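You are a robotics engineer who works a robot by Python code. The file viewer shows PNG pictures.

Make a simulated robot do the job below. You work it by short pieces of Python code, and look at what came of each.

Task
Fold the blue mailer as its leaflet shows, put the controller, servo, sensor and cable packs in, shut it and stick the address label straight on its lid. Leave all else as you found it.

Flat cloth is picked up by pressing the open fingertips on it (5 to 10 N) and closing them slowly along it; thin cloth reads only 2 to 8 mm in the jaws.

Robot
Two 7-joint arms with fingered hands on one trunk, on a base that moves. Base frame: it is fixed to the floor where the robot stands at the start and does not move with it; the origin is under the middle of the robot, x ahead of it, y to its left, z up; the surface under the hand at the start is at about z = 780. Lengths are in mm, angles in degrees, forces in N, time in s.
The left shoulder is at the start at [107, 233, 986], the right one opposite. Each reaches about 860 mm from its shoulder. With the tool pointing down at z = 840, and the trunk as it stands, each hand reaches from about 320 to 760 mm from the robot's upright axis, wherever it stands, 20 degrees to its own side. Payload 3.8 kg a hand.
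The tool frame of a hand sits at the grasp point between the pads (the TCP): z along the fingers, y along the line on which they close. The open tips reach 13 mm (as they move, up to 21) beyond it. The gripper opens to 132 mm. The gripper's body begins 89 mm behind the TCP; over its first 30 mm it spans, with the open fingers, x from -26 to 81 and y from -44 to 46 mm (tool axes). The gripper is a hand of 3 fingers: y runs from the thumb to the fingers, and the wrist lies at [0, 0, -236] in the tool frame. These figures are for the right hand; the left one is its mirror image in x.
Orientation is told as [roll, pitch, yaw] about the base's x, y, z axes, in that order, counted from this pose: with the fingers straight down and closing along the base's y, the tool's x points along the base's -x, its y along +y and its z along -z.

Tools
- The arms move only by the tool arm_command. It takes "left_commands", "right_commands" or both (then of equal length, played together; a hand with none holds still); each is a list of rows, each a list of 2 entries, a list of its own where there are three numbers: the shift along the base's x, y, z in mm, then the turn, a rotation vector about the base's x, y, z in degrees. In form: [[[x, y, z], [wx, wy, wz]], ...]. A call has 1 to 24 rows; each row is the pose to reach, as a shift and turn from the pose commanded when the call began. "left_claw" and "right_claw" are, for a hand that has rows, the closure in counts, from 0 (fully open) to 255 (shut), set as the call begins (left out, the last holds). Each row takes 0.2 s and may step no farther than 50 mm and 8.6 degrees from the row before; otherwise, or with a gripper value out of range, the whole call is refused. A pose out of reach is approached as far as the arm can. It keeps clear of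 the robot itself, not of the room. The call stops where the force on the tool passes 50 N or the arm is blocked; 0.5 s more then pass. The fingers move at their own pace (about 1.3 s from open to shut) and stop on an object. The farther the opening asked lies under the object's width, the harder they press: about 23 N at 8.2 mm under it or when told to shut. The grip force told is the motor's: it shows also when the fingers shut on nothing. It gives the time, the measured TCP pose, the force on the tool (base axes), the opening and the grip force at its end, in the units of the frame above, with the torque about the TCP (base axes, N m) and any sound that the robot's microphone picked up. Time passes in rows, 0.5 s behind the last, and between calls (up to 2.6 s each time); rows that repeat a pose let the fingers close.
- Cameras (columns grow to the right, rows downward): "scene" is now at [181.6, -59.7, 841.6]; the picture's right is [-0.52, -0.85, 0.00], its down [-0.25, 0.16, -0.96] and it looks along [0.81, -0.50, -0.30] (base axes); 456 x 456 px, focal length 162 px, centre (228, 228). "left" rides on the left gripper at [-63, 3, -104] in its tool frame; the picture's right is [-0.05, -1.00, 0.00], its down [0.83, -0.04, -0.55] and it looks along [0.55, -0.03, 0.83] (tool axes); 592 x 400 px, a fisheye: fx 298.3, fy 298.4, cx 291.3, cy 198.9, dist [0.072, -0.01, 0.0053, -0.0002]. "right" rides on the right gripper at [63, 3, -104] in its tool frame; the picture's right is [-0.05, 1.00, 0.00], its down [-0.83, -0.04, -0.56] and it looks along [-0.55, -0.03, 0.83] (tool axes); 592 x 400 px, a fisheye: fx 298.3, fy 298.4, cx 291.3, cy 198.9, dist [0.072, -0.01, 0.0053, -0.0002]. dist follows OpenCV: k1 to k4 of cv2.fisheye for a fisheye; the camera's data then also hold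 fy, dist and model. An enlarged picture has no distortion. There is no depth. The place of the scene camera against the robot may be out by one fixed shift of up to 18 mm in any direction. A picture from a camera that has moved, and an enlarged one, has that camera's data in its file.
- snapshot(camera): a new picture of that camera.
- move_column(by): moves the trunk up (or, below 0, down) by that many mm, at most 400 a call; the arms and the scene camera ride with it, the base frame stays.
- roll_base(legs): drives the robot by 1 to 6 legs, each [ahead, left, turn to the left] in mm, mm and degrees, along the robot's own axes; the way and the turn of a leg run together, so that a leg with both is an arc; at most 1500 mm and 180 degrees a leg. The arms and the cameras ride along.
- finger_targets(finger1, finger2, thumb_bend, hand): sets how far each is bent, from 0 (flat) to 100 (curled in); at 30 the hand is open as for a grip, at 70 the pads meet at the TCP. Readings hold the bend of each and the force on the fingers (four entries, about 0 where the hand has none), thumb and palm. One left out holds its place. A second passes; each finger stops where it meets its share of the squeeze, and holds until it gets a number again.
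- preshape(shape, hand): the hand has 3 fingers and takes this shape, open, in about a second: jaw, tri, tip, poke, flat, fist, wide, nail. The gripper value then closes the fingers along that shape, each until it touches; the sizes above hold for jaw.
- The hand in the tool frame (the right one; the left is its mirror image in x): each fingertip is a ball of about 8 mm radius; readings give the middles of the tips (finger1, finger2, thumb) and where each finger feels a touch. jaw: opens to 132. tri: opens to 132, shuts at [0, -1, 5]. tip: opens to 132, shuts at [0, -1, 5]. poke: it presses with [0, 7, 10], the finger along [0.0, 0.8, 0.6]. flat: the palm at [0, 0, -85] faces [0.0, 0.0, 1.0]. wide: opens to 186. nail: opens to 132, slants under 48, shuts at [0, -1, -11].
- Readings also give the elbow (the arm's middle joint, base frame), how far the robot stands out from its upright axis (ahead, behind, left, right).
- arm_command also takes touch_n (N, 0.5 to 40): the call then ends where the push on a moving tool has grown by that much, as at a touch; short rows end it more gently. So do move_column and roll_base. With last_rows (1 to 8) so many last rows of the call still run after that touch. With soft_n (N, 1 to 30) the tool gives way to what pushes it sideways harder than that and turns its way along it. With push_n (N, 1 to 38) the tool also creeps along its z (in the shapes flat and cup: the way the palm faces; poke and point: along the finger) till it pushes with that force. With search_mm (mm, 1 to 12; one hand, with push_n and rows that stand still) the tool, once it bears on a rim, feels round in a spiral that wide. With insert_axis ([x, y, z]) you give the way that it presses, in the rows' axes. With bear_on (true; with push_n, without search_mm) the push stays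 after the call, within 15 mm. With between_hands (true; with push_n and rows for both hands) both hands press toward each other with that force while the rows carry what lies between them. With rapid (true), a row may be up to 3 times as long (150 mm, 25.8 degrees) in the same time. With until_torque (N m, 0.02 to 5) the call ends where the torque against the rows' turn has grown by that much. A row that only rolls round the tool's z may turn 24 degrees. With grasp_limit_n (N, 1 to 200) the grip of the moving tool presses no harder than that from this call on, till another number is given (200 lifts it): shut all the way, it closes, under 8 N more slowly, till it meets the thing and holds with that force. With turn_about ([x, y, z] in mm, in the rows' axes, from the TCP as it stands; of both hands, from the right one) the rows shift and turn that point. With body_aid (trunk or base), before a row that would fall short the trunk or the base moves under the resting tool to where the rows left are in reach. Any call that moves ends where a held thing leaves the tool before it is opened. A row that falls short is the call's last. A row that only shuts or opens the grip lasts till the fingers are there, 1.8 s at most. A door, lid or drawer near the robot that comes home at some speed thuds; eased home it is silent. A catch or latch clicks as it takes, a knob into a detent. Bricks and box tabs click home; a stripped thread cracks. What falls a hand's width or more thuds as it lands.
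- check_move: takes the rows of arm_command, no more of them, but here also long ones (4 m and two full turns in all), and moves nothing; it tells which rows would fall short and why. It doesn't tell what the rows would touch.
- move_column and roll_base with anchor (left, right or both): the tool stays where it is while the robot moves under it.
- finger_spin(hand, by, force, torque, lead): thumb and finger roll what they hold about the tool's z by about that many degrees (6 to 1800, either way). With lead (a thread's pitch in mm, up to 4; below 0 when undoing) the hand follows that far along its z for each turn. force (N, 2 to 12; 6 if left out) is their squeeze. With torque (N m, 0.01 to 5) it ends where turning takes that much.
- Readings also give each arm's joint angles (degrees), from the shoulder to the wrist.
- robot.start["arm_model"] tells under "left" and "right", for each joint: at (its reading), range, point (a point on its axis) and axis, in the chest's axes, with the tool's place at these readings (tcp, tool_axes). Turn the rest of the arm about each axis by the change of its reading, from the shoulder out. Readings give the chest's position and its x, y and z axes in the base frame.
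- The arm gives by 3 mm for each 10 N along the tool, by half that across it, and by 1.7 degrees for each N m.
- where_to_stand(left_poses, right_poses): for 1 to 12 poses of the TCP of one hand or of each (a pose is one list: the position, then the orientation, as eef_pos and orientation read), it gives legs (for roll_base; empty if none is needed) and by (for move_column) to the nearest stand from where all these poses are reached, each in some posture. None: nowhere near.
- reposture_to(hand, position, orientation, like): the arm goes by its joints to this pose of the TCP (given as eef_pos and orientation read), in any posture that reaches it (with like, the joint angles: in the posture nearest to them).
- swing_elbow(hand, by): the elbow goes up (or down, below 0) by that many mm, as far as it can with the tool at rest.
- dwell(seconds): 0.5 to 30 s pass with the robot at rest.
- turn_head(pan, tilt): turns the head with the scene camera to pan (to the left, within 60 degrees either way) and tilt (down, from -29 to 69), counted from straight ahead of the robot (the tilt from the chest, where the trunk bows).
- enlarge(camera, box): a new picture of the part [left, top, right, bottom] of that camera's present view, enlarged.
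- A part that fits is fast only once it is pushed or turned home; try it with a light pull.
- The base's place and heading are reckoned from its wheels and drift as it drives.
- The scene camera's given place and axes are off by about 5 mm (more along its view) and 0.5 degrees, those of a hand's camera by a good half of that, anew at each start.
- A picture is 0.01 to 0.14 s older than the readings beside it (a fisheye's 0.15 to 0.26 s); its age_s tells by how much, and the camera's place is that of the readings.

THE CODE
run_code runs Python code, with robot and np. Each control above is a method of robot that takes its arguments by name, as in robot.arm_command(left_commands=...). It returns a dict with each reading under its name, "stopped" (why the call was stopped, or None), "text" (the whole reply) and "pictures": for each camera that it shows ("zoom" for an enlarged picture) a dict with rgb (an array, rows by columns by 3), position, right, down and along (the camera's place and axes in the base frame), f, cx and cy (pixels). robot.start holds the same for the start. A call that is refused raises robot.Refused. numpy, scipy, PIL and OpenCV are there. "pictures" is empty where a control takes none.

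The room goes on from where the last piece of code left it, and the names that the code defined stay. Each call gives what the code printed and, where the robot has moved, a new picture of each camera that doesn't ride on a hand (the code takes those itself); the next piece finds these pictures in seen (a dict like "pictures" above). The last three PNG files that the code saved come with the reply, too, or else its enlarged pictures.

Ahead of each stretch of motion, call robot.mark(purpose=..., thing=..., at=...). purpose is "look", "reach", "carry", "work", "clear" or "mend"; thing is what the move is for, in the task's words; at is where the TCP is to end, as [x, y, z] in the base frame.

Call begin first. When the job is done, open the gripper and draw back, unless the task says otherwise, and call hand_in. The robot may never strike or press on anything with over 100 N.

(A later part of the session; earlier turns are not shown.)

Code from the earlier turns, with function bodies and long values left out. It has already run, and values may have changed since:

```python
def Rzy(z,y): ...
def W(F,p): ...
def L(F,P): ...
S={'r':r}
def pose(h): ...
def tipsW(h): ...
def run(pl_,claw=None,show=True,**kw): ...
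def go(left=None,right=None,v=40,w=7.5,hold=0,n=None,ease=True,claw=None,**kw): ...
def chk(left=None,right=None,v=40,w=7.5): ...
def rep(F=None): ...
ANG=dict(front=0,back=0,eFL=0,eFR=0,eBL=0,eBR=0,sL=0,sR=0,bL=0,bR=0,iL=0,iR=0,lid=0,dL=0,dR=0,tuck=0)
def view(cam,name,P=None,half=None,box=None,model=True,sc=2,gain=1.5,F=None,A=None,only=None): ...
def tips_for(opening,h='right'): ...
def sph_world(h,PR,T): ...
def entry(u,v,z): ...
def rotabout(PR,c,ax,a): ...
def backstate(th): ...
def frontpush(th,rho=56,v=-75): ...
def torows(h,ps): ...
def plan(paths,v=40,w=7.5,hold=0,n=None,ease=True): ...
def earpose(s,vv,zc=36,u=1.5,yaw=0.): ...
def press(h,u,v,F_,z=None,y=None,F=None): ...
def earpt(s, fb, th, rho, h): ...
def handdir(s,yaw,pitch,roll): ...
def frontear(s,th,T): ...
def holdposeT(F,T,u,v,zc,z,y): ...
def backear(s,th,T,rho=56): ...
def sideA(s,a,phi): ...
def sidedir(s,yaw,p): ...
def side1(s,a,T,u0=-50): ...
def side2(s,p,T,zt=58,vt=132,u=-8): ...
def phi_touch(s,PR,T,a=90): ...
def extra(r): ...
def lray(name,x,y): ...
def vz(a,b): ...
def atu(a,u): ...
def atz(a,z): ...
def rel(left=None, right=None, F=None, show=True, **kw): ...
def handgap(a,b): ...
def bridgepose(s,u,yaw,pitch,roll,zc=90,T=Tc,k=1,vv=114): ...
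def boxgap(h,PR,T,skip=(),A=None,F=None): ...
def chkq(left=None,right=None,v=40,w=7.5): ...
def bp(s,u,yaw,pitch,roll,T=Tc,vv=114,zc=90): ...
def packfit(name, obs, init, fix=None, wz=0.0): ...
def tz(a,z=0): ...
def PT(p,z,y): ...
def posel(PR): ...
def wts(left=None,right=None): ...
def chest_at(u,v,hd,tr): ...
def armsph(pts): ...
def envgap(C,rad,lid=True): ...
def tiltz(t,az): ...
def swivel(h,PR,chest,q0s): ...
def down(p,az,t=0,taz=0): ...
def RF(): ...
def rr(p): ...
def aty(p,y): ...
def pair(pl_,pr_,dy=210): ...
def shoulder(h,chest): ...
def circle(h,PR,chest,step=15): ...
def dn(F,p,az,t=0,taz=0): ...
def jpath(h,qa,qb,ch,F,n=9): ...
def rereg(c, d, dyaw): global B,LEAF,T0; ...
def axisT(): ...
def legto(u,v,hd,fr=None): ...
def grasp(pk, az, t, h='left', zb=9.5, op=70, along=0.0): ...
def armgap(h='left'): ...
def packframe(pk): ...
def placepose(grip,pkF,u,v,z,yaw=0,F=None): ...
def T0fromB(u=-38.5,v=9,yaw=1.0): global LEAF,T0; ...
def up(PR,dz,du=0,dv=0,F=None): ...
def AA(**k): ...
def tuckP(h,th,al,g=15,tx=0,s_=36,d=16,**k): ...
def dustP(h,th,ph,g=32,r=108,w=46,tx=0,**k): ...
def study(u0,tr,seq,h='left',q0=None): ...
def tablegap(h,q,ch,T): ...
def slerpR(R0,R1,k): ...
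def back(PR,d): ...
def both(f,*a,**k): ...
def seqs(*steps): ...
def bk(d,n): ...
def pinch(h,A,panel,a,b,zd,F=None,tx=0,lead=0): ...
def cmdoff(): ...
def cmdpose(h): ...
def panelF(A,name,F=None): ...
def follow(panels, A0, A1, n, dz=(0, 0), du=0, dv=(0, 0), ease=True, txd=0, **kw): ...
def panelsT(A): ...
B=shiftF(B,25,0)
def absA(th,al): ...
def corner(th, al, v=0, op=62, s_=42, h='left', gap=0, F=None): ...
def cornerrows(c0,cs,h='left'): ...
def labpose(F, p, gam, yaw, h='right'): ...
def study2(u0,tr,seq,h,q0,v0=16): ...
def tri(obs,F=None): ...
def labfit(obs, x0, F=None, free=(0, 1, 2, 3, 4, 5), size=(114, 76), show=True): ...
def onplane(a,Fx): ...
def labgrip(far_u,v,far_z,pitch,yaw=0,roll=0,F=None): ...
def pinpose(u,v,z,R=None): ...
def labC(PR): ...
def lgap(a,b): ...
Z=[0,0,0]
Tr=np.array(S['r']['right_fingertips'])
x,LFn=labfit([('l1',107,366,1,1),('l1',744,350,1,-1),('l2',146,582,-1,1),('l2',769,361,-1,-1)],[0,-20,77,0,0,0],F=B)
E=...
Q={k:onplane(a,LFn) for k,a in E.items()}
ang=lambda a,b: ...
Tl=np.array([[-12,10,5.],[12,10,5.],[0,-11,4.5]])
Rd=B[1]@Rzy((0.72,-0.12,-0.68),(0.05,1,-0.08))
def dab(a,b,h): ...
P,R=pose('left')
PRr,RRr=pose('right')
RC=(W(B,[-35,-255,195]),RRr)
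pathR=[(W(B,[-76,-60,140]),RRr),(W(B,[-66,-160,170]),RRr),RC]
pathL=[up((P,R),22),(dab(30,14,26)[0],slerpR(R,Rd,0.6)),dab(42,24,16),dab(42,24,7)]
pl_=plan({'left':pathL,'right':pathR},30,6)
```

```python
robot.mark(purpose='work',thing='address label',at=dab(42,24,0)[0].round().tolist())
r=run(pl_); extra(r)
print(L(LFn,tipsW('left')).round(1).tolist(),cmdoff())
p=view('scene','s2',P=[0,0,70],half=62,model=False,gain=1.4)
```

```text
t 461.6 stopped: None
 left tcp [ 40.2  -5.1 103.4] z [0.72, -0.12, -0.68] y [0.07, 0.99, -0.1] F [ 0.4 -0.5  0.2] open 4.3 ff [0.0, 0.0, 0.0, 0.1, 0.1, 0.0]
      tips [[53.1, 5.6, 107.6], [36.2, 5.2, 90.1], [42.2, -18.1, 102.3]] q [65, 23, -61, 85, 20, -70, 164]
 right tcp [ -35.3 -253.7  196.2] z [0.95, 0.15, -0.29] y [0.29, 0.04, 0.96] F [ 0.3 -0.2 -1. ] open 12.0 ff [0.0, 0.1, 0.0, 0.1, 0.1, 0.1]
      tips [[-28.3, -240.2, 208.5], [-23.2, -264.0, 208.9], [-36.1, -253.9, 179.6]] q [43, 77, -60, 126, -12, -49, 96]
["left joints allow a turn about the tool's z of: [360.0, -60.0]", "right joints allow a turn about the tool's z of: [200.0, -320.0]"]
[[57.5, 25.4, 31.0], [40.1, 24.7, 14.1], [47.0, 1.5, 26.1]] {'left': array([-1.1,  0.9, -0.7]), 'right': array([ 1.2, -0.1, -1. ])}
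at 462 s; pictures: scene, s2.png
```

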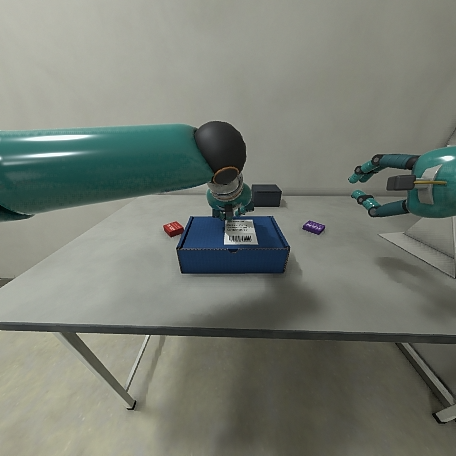

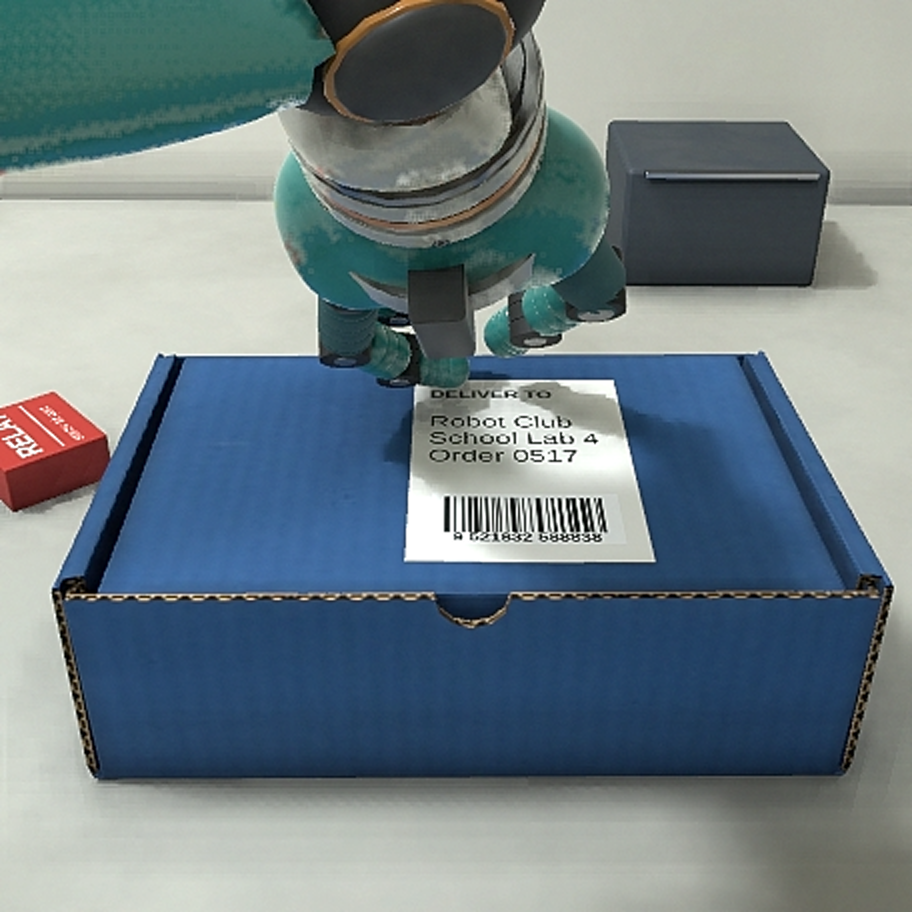

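```python
r=rel(left=[([0,0,-3.5],Z),([0,0,-6.5],Z),([0,0,-8],Z)])
print(r.get('left_touch'))
pa=view('scene','s3',box=[215,212,265,252],model=False,gain=1.2)
if r['left_finger forces'][1]>1.0:
    r=rel(left=[([2,0,0],Z),([4.5,0,0],Z),([4.5,0,0],Z)])
    pb=view('scene','s4',box=[215,212,265,252],model=False,gain=1.2)
```

```text
t 462.5 stopped: None
 left tcp [41.4 -4.2 99.2] z [0.73, -0.12, -0.68] y [0.07, 0.99, -0.1] F [0.8 1.3 6.6] open 5.0 ff [0.1, 6.5, 0.0, 0.1, 0.0, 0.1]
      tips [[54.2, 6.5, 103.5], [37.4, 5.6, 85.9], [43.5, -17.2, 98.0]] q [62, 21, -57, 84, 16, -70, 160]
 right tcp [ -35.9 -253.   194.3] z [0.94, 0.15, -0.29] y [0.29, 0.04, 0.96] F [-0.2  0.1 -0.5] open 12.0 ff [0.0, 0.0, 0.0, 0.0, 0.1, 0.0]
      tips [[-29.0, -239.4, 206.6], [-23.7, -263.2, 207.0], [-36.7, -253.2, 177.7]] q [43, 77, -60, 126, -12, -49, 96]
["left joints allow a turn about the tool's z of: [360.0, -60.0]"]
[None, [15.2, 7.4, 14.1], None]
t 463.6 stopped: None
 left tcp [43.3 -4.2 99.1] z [0.72, -0.12, -0.68] y [0.07, 0.99, -0.1] F [-2.6  0.7  6.7] open 4.0 ff [0.1, 6.4, 0.1, 0.0, 0.0, 0.0]
      tips [[56.2, 6.5, 103.3], [38.9, 3.5, 86.0], [45.4, -17.2, 98.0]] q [60, 19, -54, 83, 15, -71, 157]
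 right tcp [ -35.4 -253.9  195.9] z [0.95, 0.15, -0.29] y [0.29, 0.04, 0.96] F [0.5 0.1 0.4] open 12.0 ff [0.1, 0.1, 0.0, 0.1, 0.1, 0.1]
      tips [[-28.4, -240.3, 208.2], [-23.2, -264.1, 208.6], [-36.2, -254.1, 179.3]] q [43, 77, -60, 126, -12, -49, 96]
["left joints allow a turn about the tool's z of: [360.0, -60.0]"]
at 464 s; pictures: scene, s3.png, s4.png
```

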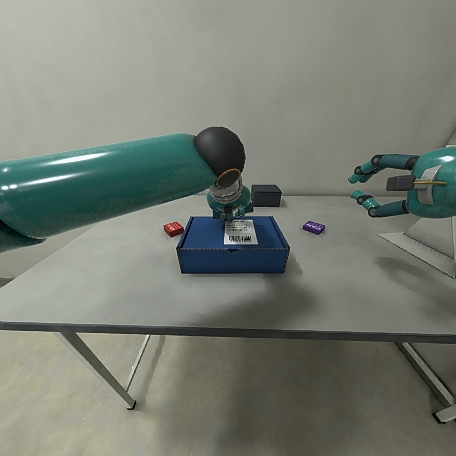

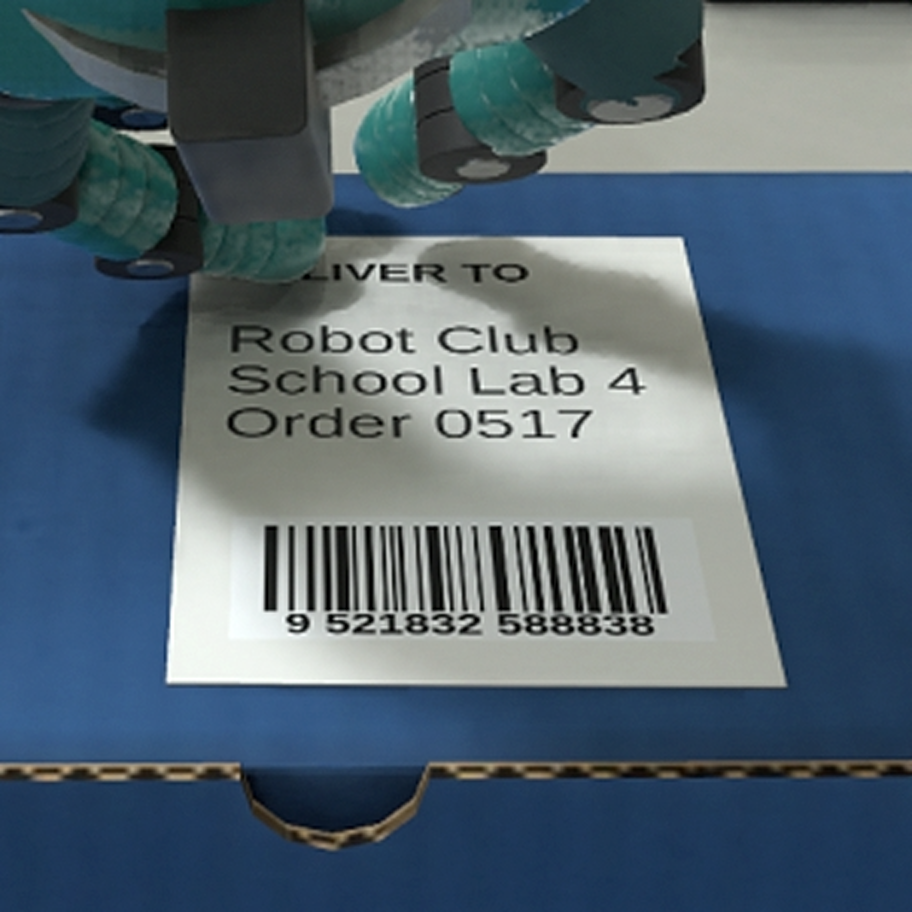

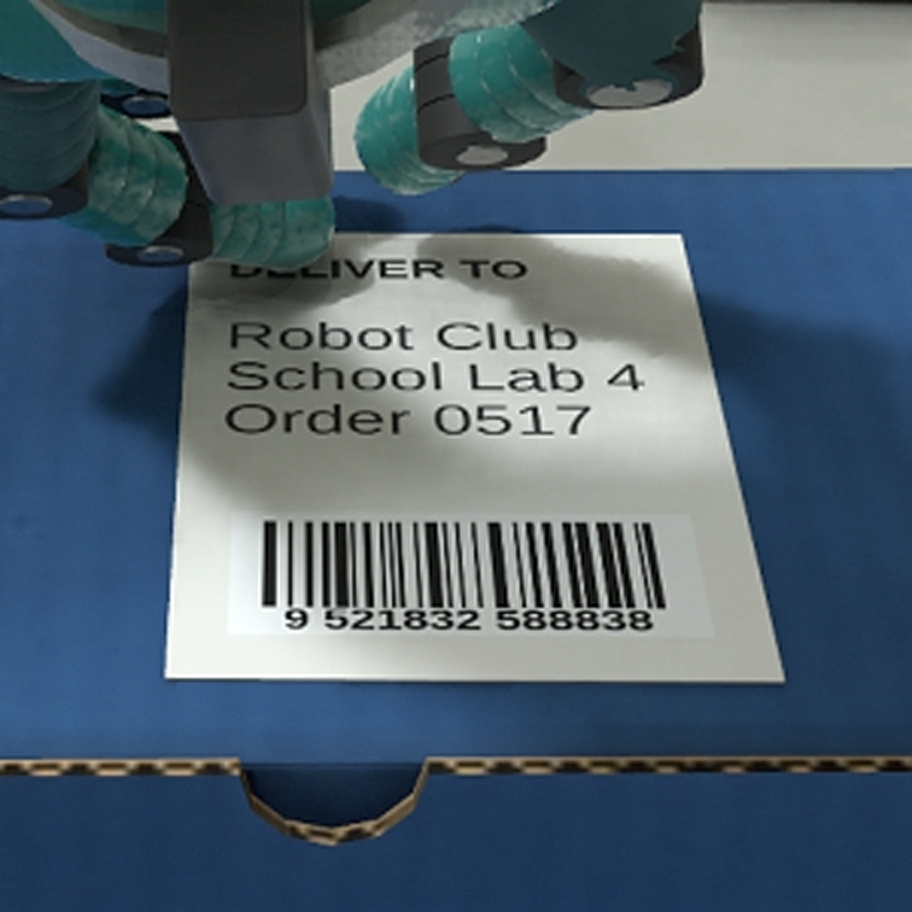

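```python
Tl=tips_for(120,'left'); Tl[:,2]=5
Rd=B[1]@Rzy((0.74,-0.10,-0.66),(0.03,1,-0.10))
def dab(a,b,h): return (W(LFn,[a,b,0])+np.array([0,0,8.3+h])-Rd@Tl[1],Rd)
P,R=pose('left'); Tr=np.array(S['r']['right_fingertips'])
pathL=[up((P,R),20),dab(40,10,26),dab(38,-22,18),dab(38,-24,9)]
print([handgap(('left',x,Tl),('right',pose('right'),tips_for(90)))[0] for x in (dab(38,-24,0),dab(-42,-24,0),dab(-42,-24,20),dab(-42,24,0))], boxgap('left',dab(38,-24,0),Tl,skip=('f2tip',)))
print(chkq(left=pathL+[dab(38,-24,0),dab(-42,-24,15),dab(-42,24,0)]))
r=go(left=pathL,v=20,w=6,hold=1,claw={'left':20})
print(L(LFn,tipsW('left')).round(1).tolist(),cmdoff())
```

```text
[np.float64(61.5), np.float64(53.5), np.float64(45.5), np.float64(97.1)] (6.2, np.str_('f2d'), 'lid')
8 rows; every row is in reach
t 465.9 stopped: None
 left tcp [  35.7 -109.8  111.1] z [0.74, -0.11, -0.66] y [0.04, 0.99, -0.11] F [0.9 0.3 1.1] open 121.4 ff [0.0, 0.0, 0.0, 0.0, 0.1, 0.0]
      tips [[50.6, -41.3, 108.7], [34.2, -42.3, 91.5], [35.2, -179.9, 115.6]] q [63, 0, -48, 68, 3, -73, 156]
 right tcp [ -35.6 -252.7  196.3] z [0.94, 0.15, -0.29] y [0.29, 0.04, 0.96] F [0.  0.2 0.1] open 12.0 ff [0.0, 0.1, 0.0, 0.0, 0.0, 0.0]
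      tips [[-28.7, -239.2, 208.6], [-23.4, -262.9, 209.0], [-36.5, -252.9, 179.7]] q [43, 77, -60, 126, -12, -49, 96]
[[56.0, -21.6, 32.2], [39.1, -22.9, 15.6], [43.7, -160.4, 39.6]] {'left': array([-0.7,  0.4,  0.1]), 'right': array([ 1.7, -1. , -1.1])}
at 466 s; pictures: scene
```

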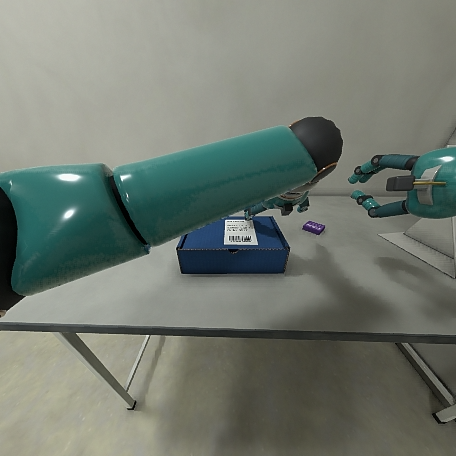

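```python
r=rel(left=[([0,0,-4.5],Z),([0,0,-7.5],Z),([0,0,-9],Z)])
print(r.get('left_touch'),r['left_fingertips'],L(LFn,tipsW('left'))[1])
pa=view('scene','s3',box=[215,212,265,252],model=False,gain=1.2)
```

```text
t 466.7 stopped: None
 left tcp [  36.  -111.5  104.4] z [0.74, -0.1, -0.66] y [0.05, 0.99, -0.1] F [-0.5 -0.4  5. ] open 121.4 ff [0.1, 5.1, 0.1, 0.0, 0.0, 0.0]
      tips [[50.8, -43.0, 102.4], [34.6, -43.9, 85.1], [35.5, -181.6, 108.6]] q [63, -1, -48, 66, 2, -72, 156]
 right tcp [ -35.8 -252.7  196.4] z [0.94, 0.15, -0.29] y [0.29, 0.04, 0.96] F [-0.4  0.5  0.5] open 12.0 ff [0.0, 0.1, 0.1, 0.0, 0.1, 0.1]
      tips [[-28.9, -239.1, 208.7], [-23.6, -262.9, 209.1], [-36.7, -252.9, 179.8]] q [43, 77, -60, 126, -12, -49, 96]
["left joints allow a turn about the tool's z of: [360.0, -30.0]"]
[None, [16.0, 74.0, 11.3], None] [[-11.7, 68.9, 5.3], [12.0, 69.1, 4.7], [0.6, -70.1, 4.1]] [ 39.3 -24.5   9.2]
at 467 s; pictures: scene, s3.png
```

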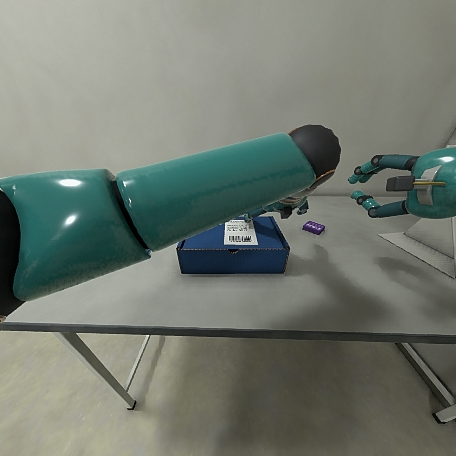

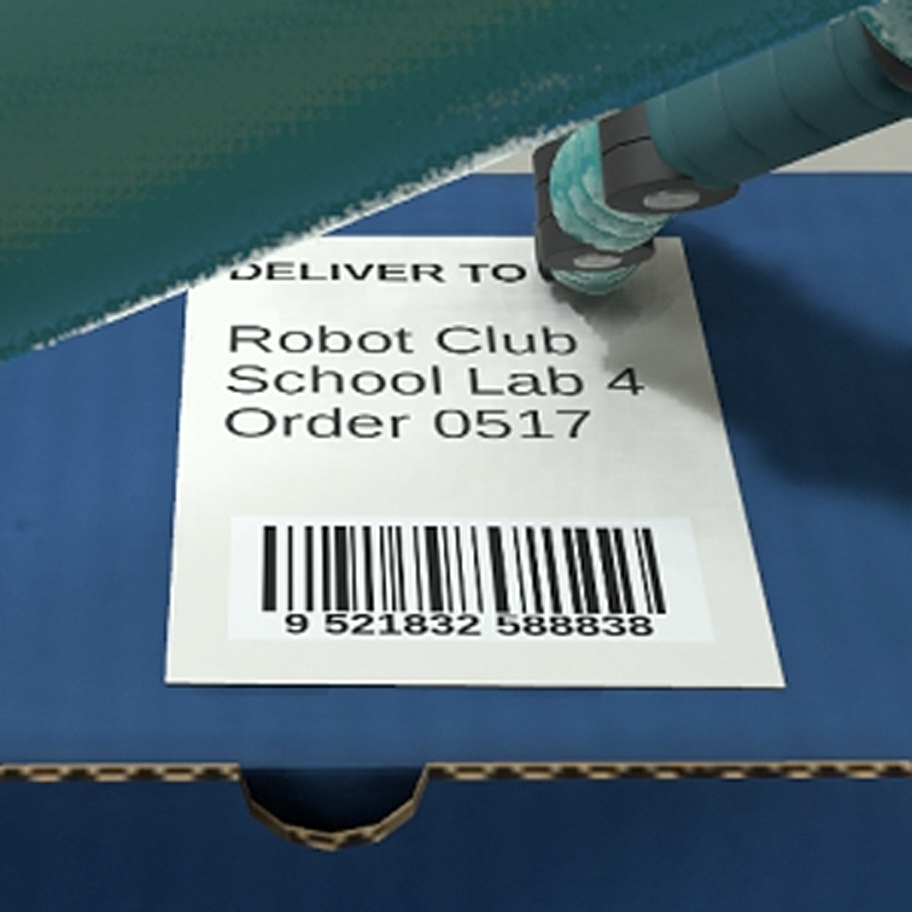

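```python
r=rel(left=[([1,0,0.8],Z),([3.5,0,1.3],Z),([6,0,1.4],Z),([8.5,0,1.5],Z),([8.5,0,1.5],Z),([8.5,0,1.5],Z)])
print(r.get('left_touch'),L(LFn,tipsW('left'))[1],[ (k,r[k]) for k in r if 'mean' in k])
pb=view('scene','s4',box=[215,212,265,252],model=False,gain=1.2)
```

```text
t 468.0 stopped: None
 left tcp [  42.4 -110.9  105.5] z [0.74, -0.1, -0.67] y [0.04, 0.99, -0.1] F [-0.6 -0.4  3. ] open 122.1 ff [0.0, 2.6, 0.0, 0.1, 0.0, 0.0]
      tips [[57.0, -42.4, 103.5], [40.6, -42.9, 86.6], [42.2, -181.0, 109.5]] q [64, -1, -48, 64, 3, -71, 156]
 right tcp [ -35.9 -252.6  196.2] z [0.94, 0.15, -0.29] y [0.29, 0.04, 0.96] F [0.1 0.6 0.8] open 12.0 ff [0.0, 0.1, 0.1, 0.1, 0.1, 0.1]
      tips [[-29.0, -239.1, 208.5], [-23.7, -262.9, 208.9], [-36.8, -252.9, 179.6]] q [43, 77, -60, 126, -12, -49, 96]
["left joints allow a turn about the tool's z of: [360.0, -30.0]"]
[None, [15.7, 76.4, 12.2], None] [ 45.4 -23.3  10.5] [('left_mean force', [-0.57, -0.55, 2.86]), ('right_mean force', [0.12, 0.1, -0.44])]
at 468 s; pictures: scene, s4.png
```

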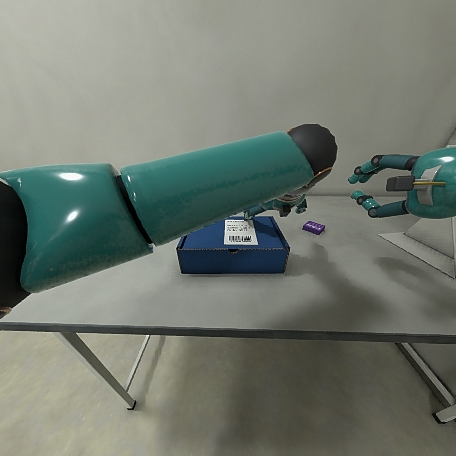

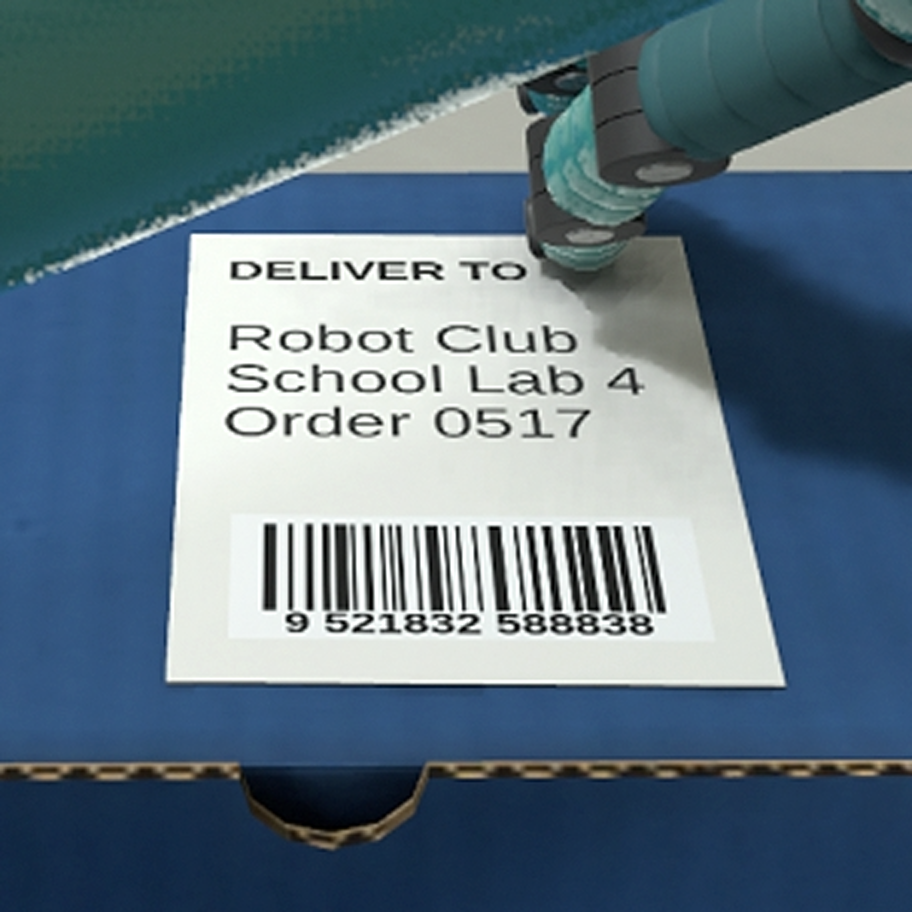

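```python
b0=L(LFn,tipsW('left'))[1]; print(b0)
def lrows(pts): return [([a-b0[0],b-b0[1],dz],Z) for a,b,dz in pts]
r=rel(left=lrows([(44,-27,-2.5),(36,-30,-3.5),(20,-30,-3.5),(2,-30,-3.5),(-16,-30,-3.5),(-34,-30,-3.5),(-45,-30,-3.5),(-49,-30,-3.5)]),F=LFn)
print(L(LFn,tipsW('left'))[1],r.get('left_touch'))
pb=view('scene','s3',box=[215,212,265,252],model=False,gain=1.2)
```

```text
[ 45.4 -23.3  10.5]
t 469.9 stopped: None
 left tcp [ -49.3 -114.9  102.5] z [0.74, -0.1, -0.66] y [0.05, 0.99, -0.09] F [2.1 0.3 6.1] open 120.9 ff [0.0, 6.6, 0.0, 0.0, 0.0, 0.1]
      tips [[-34.2, -46.4, 101.3], [-49.7, -48.7, 83.8], [-50.2, -185.0, 105.8]] q [49, -4, -48, 85, -10, -84, 153]
 right tcp [ -35.2 -254.4  194.7] z [0.94, 0.15, -0.29] y [0.29, 0.04, 0.96] F [-0.3  0.1 -0.1] open 12.0 ff [0.0, 0.0, 0.0, 0.1, 0.0, 0.0]
      tips [[-28.2, -240.9, 207.0], [-23.0, -264.6, 207.4], [-36.0, -254.7, 178.1]] q [43, 77, -60, 126, -12, -49, 96]
["left joints allow a turn about the tool's z of: [360.0, -30.0]"]
[-44.9 -31.   10.6] [None, [15.0, 73.9, 11.9], None]
at 470 s; pictures: scene, s3.png
```

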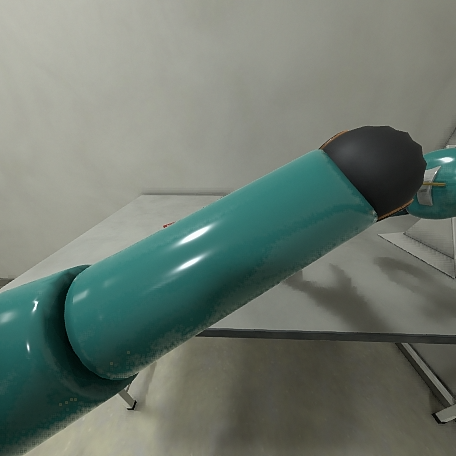

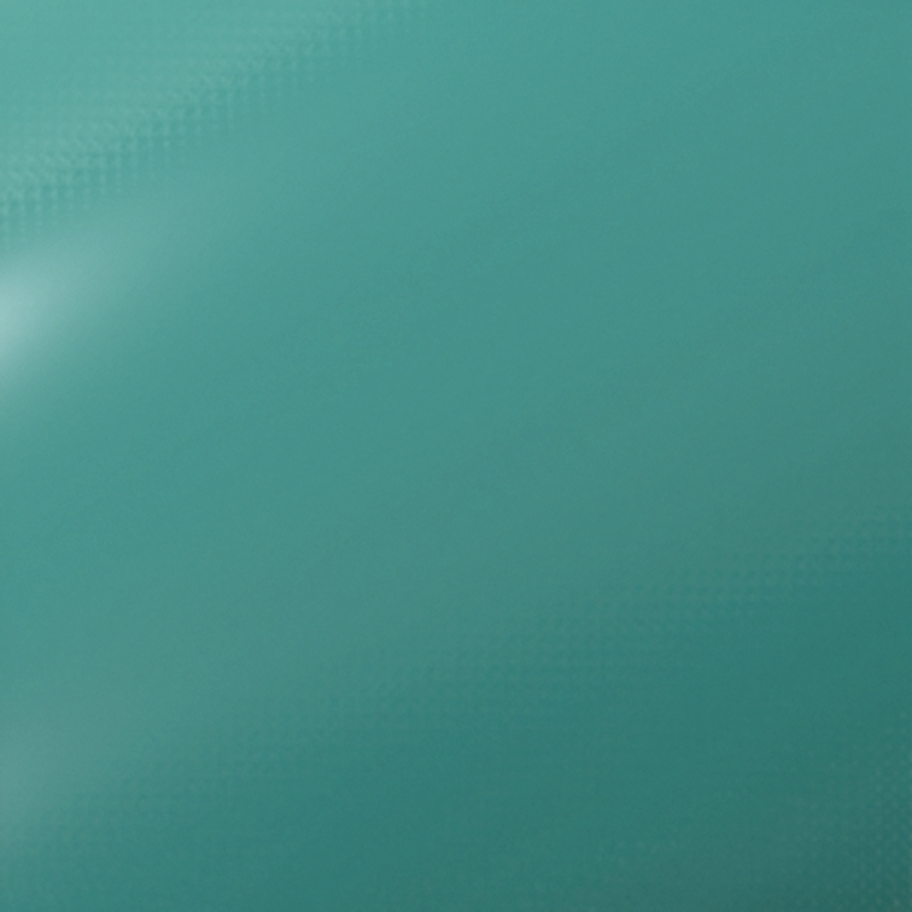

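```python
p=view('left','l0',model=False,gain=1.1)
b0=L(LFn,tipsW('left'))[1]
rows=lrows([(-48,-27,6),(-55,-18,11),(-63,-10,10),(-67,-7,6),(-67,-7,2.5)])
print(robot.check_move(left_commands=[[(LFn[1]@np.array(d,float)).tolist(),Z] for d,_ in rows])['text'])
P,R=pose('left'); Tl=np.array(S['r']['left_fingertips']); ANG.update(absA(91.9,87))
print(boxgap('left',(P+LFn[1]@np.array([-67-b0[0],-7-b0[1],-0.7]),R),Tl,skip=('f2tip',)),handgap(('left',(P+LFn[1]@np.array([-67-b0[0],-7-b0[1],0]),R),Tl),('right',pose('right'),Tr)))
```

```text
every row is in reach
left fingertips at the last pose, as now bent (base frame): [[404.0, -200.0, 877.0], [388.0, -205.0, 859.0], [417.0, -338.0, 883.0]]
(4.7, np.str_('f2d'), 'front') (np.float64(68.8), 'body', 'cam')
at 470 s; pictures: scene, l0.png
```

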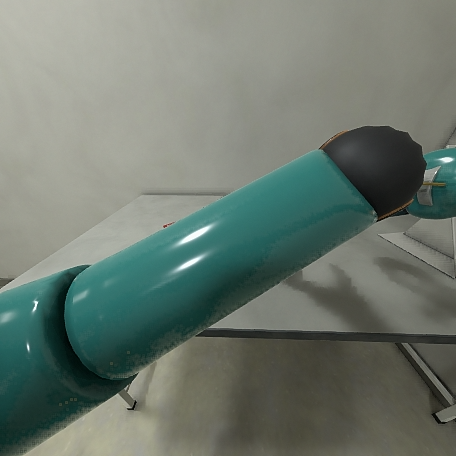

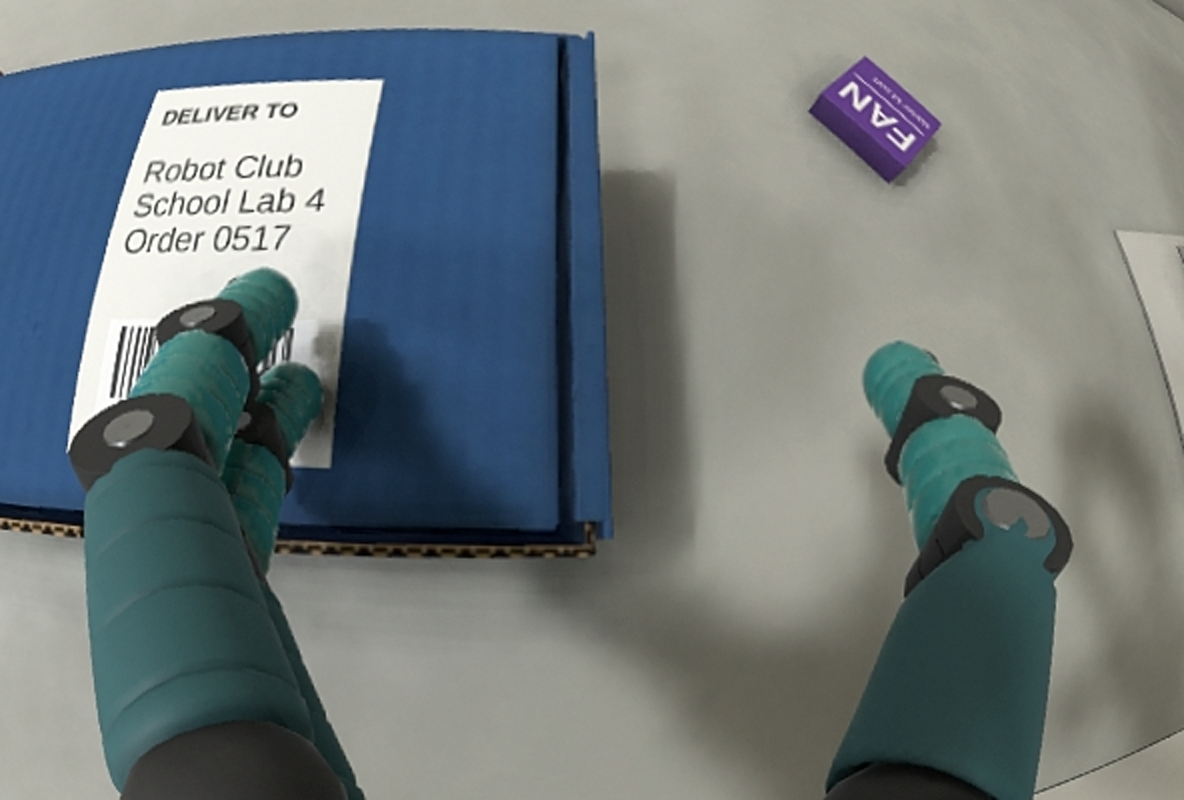

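```python
r=rel(left=lrows([(-52,-30,0.6),(-61,-26,1.0),(-66,-18,1.0),(-66.5,-10,1.0),(-66.5,-6,1.0)]),F=LFn)
print(L(LFn,tipsW('left'))[1],r.get('left_touch'))
P,R=pose('left')
if r['left_touch'][1]: print('contact',L(LFn,P+R@np.array(r['left_touch'][1])))
p=view('left','l1',box=[90,10,320,290],model=False,gain=1.1)
```

```text
t 471.4 stopped: None
 left tcp [-70.6 -91.5 101.8] z [0.74, -0.1, -0.66] y [0.05, 0.99, -0.1] F [-0.5 -2.9  8.2] open 120.6 ff [0.0, 8.2, 0.0, 0.0, 0.0, 0.0]
      tips [[-55.6, -23.0, 100.3], [-70.6, -27.0, 82.6], [-71.1, -161.6, 105.5]] q [45, -1, -49, 94, -11, -88, 152]
 right tcp [ -35.2 -253.2  195.5] z [0.95, 0.15, -0.29] y [0.29, 0.04, 0.96] F [-0.4 -0.4 -0.2] open 12.0 ff [0.0, 0.0, 0.0, 0.0, 0.0, 0.0]
      tips [[-28.3, -239.7, 207.8], [-23.1, -263.5, 208.3], [-36.0, -253.4, 178.9]] q [43, 77, -60, 126, -12, -49, 96]
["left joints allow a turn about the tool's z of: [360.0, -30.0]"]
[-66.2  -9.7  10. ] [None, [16.1, 71.3, 13.6], None]
contact [-63.9  -5.2   1.2]
at 471 s; pictures: scene, l1.png
```

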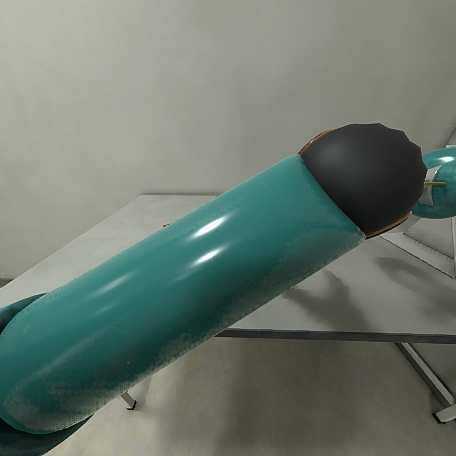

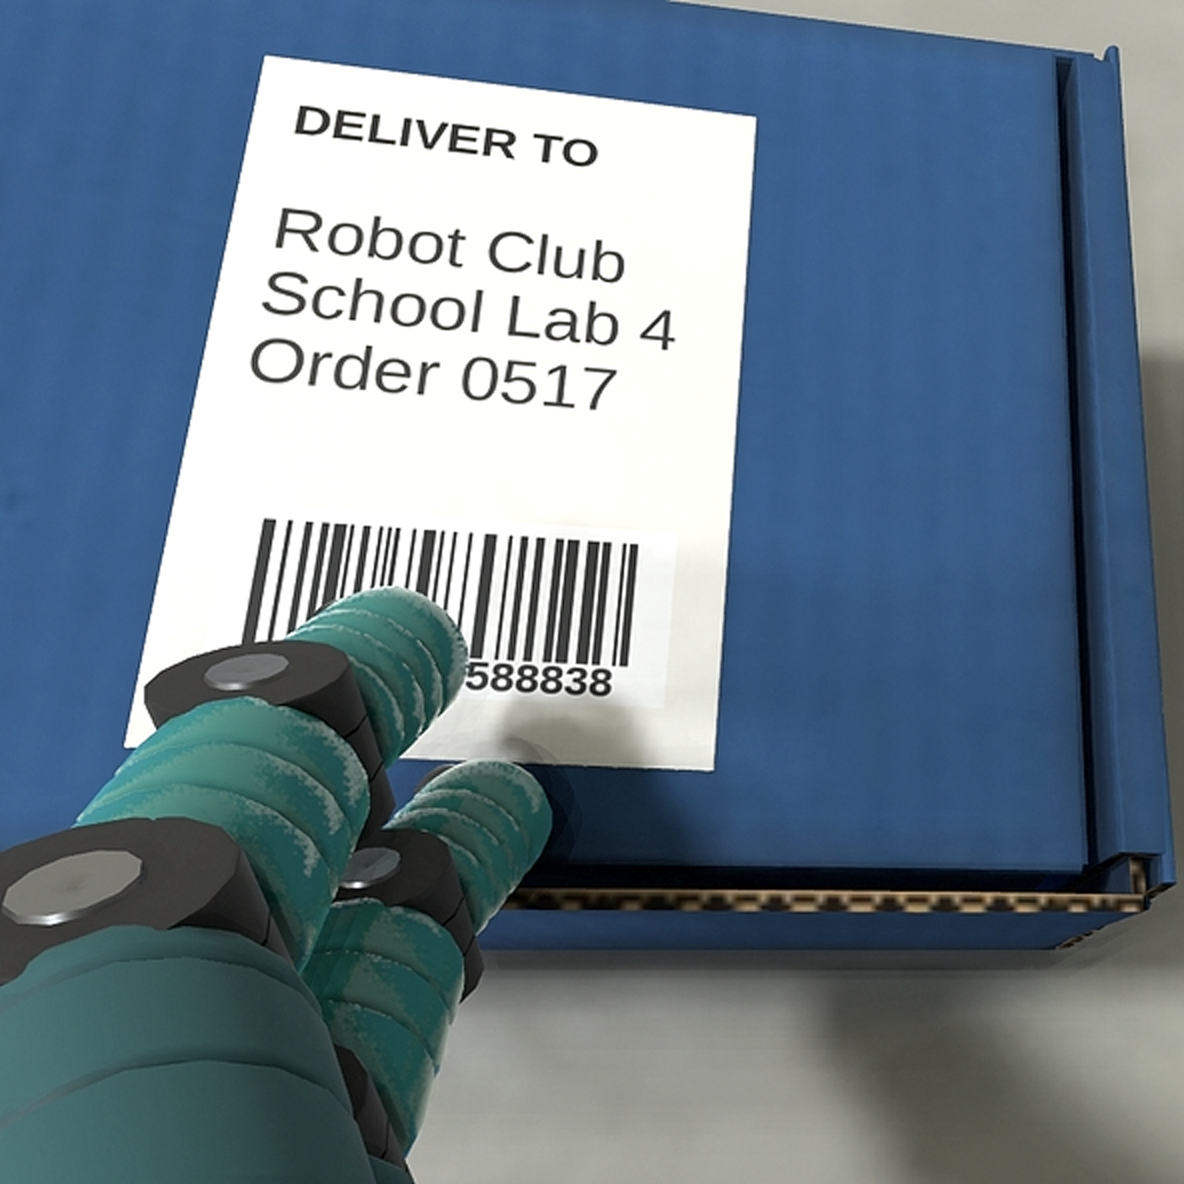

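```python
def labmeas(name,c,edges):
    x,Fx=labfit([(name,)+c[0]+(1,1),(name,)+c[1]+(1,-1),(name,)+c[2]+(-1,1),(name,)+c[3]+(-1,-1)],[0,-20,77,0,0,0],F=B)
    for k,a in edges.items(): print('  ',k,onplane((name,)+a,Fx).round(1))
    return Fx
labmeas('l1',[(265,55),(757,118),(123,746),(714,771)],{'lidBR':(1055,58),'lidFR':(1085,864),'front':(560,864),'hinge':(700,5)})
r=rel(left=[([2,0.5,2],Z),([5,0.5,2.5],Z),([8,0.5,2.5],Z),([10.5,0.5,2.5],Z),([12.5,0.5,2.5],Z)],F=LFn)
P,R=pose('left')
if r['left_touch'][1]: print('contact',L(LFn,P+R@np.array(r['left_touch'][1])))
p=view('left','l2',box=[90,10,320,290],model=False,gain=1.1)
```

```text
label [-3.94, -16.82, 74.81, -0.9, -1.79, 0.28] res [0. 0. 0. 0.]
   lidBR [ 78.5 -89.4   0. ]
   lidFR [-68.8 -91.8  -0. ]
   front [-71.1 -18.4   0. ]
   hinge [ 79.1 -27.3   0. ]
t 472.9 stopped: None
 left tcp [-59.5 -87.8 101.3] z [0.74, -0.1, -0.67] y [0.04, 0.99, -0.1] F [-1.2  0.6  1.8] open 122.1 ff [0.0, 2.7, 0.0, 0.1, 0.1, 0.0]
      tips [[-45.2, -19.3, 99.3], [-61.5, -20.0, 81.9], [-59.5, -157.9, 105.3]] q [46, -1, -47, 92, -10, -87, 152]
 right tcp [ -35.2 -253.4  196.6] z [0.95, 0.15, -0.29] y [0.28, 0.04, 0.96] F [ 0.1  0.2 -0.7] open 12.0 ff [0.1, 0.1, 0.0, 0.0, 0.0, 0.0]
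      tips [[-28.3, -239.9, 208.9], [-23.0, -263.7, 209.4], [-35.9, -253.6, 180.0]] q [43, 77, -60, 126, -12, -49, 96]
["left joints allow a turn about the tool's z of: [360.0, -30.0]"]
contact [-55.7   2.9   1.4]
at 473 s; pictures: scene, l2.png
```

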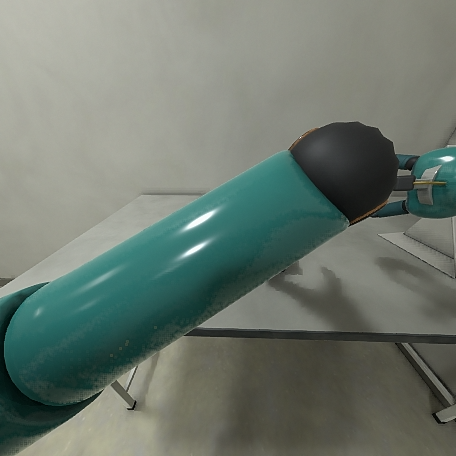

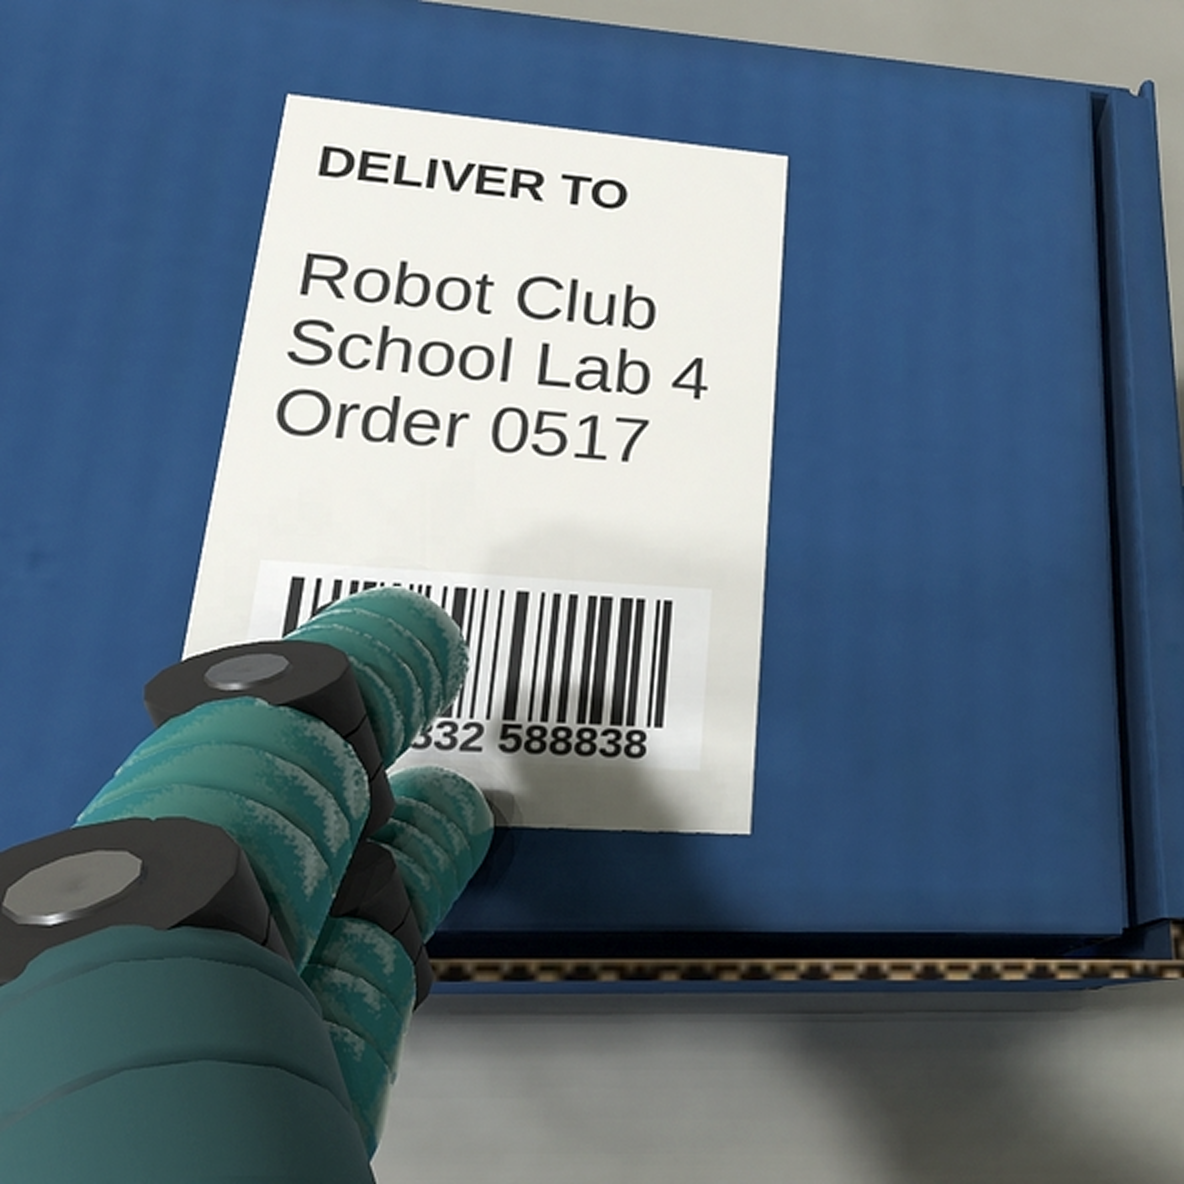

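```python
print(LFn)
rep()
```

```text
(array([ 456.8, -186.8,  854.7]), array([[ 1. , -0.2, -0. ],
       [ 0.2,  1. , -0. ],
       [ 0. ,  0. ,  1. ]]))
t 472.9 stopped: None
 left tcp [-59.5 -87.8 101.3] z [0.74, -0.1, -0.67] y [0.04, 0.99, -0.1] F [-1.2  0.6  1.8] open 122.1 ff [0.0, 2.7, 0.0, 0.1, 0.1, 0.0]
      tips [[-45.2, -19.3, 99.3], [-61.5, -20.0, 81.9], [-59.5, -157.9, 105.3]] q [46, -1, -47, 92, -10, -87, 152]
 right tcp [ -35.2 -253.4  196.6] z [0.95, 0.15, -0.29] y [0.28, 0.04, 0.96] F [ 0.1  0.2 -0.7] open 12.0 ff [0.1, 0.1, 0.0, 0.0, 0.0, 0.0]
      tips [[-28.3, -239.9, 208.9], [-23.0, -263.7, 209.4], [-35.9, -253.6, 180.0]] q [43, 77, -60, 126, -12, -49, 96]
at 473 s; pictures: none, as the robot has not moved
```

```python
for k,a in dict(BL=(287,94),BR=(788,156),FR=(751,834),lidBR=(1092,92),lidFR=(1122,932),front=(560,933)).items():
    print(k,onplane(('l2',)+a,LFn).round(1))
print('label frame',LFn[0],L(B,LFn[0]))
print('tips',[L(LFn,t).round(1) for t in tipsW('left')])
view('left','l3',model=False,gain=1.3)
view('left','l4',box=[90,10,320,290],model=False,gain=1.3)
```

```text
BL [60.7 39.1 -0. ]
BR [ 61.7 -37.3  -0. ]
FR [-52.8 -38.8   0. ]
lidBR [ 83.8 -89.   -0. ]
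lidFR [-64.8 -92.3  -0. ]
front [-67.6 -14.7  -0. ]
label frame [ 456.8 -186.8  854.7] [ -3.9 -18.7  74.7]
tips [array([-40.5,  -1.4,  26. ]), array([-57.3,  -2.5,   9. ]), array([ -51.7, -140.4,   32.4])]
at 473 s; pictures: l3.png, l4.png
```

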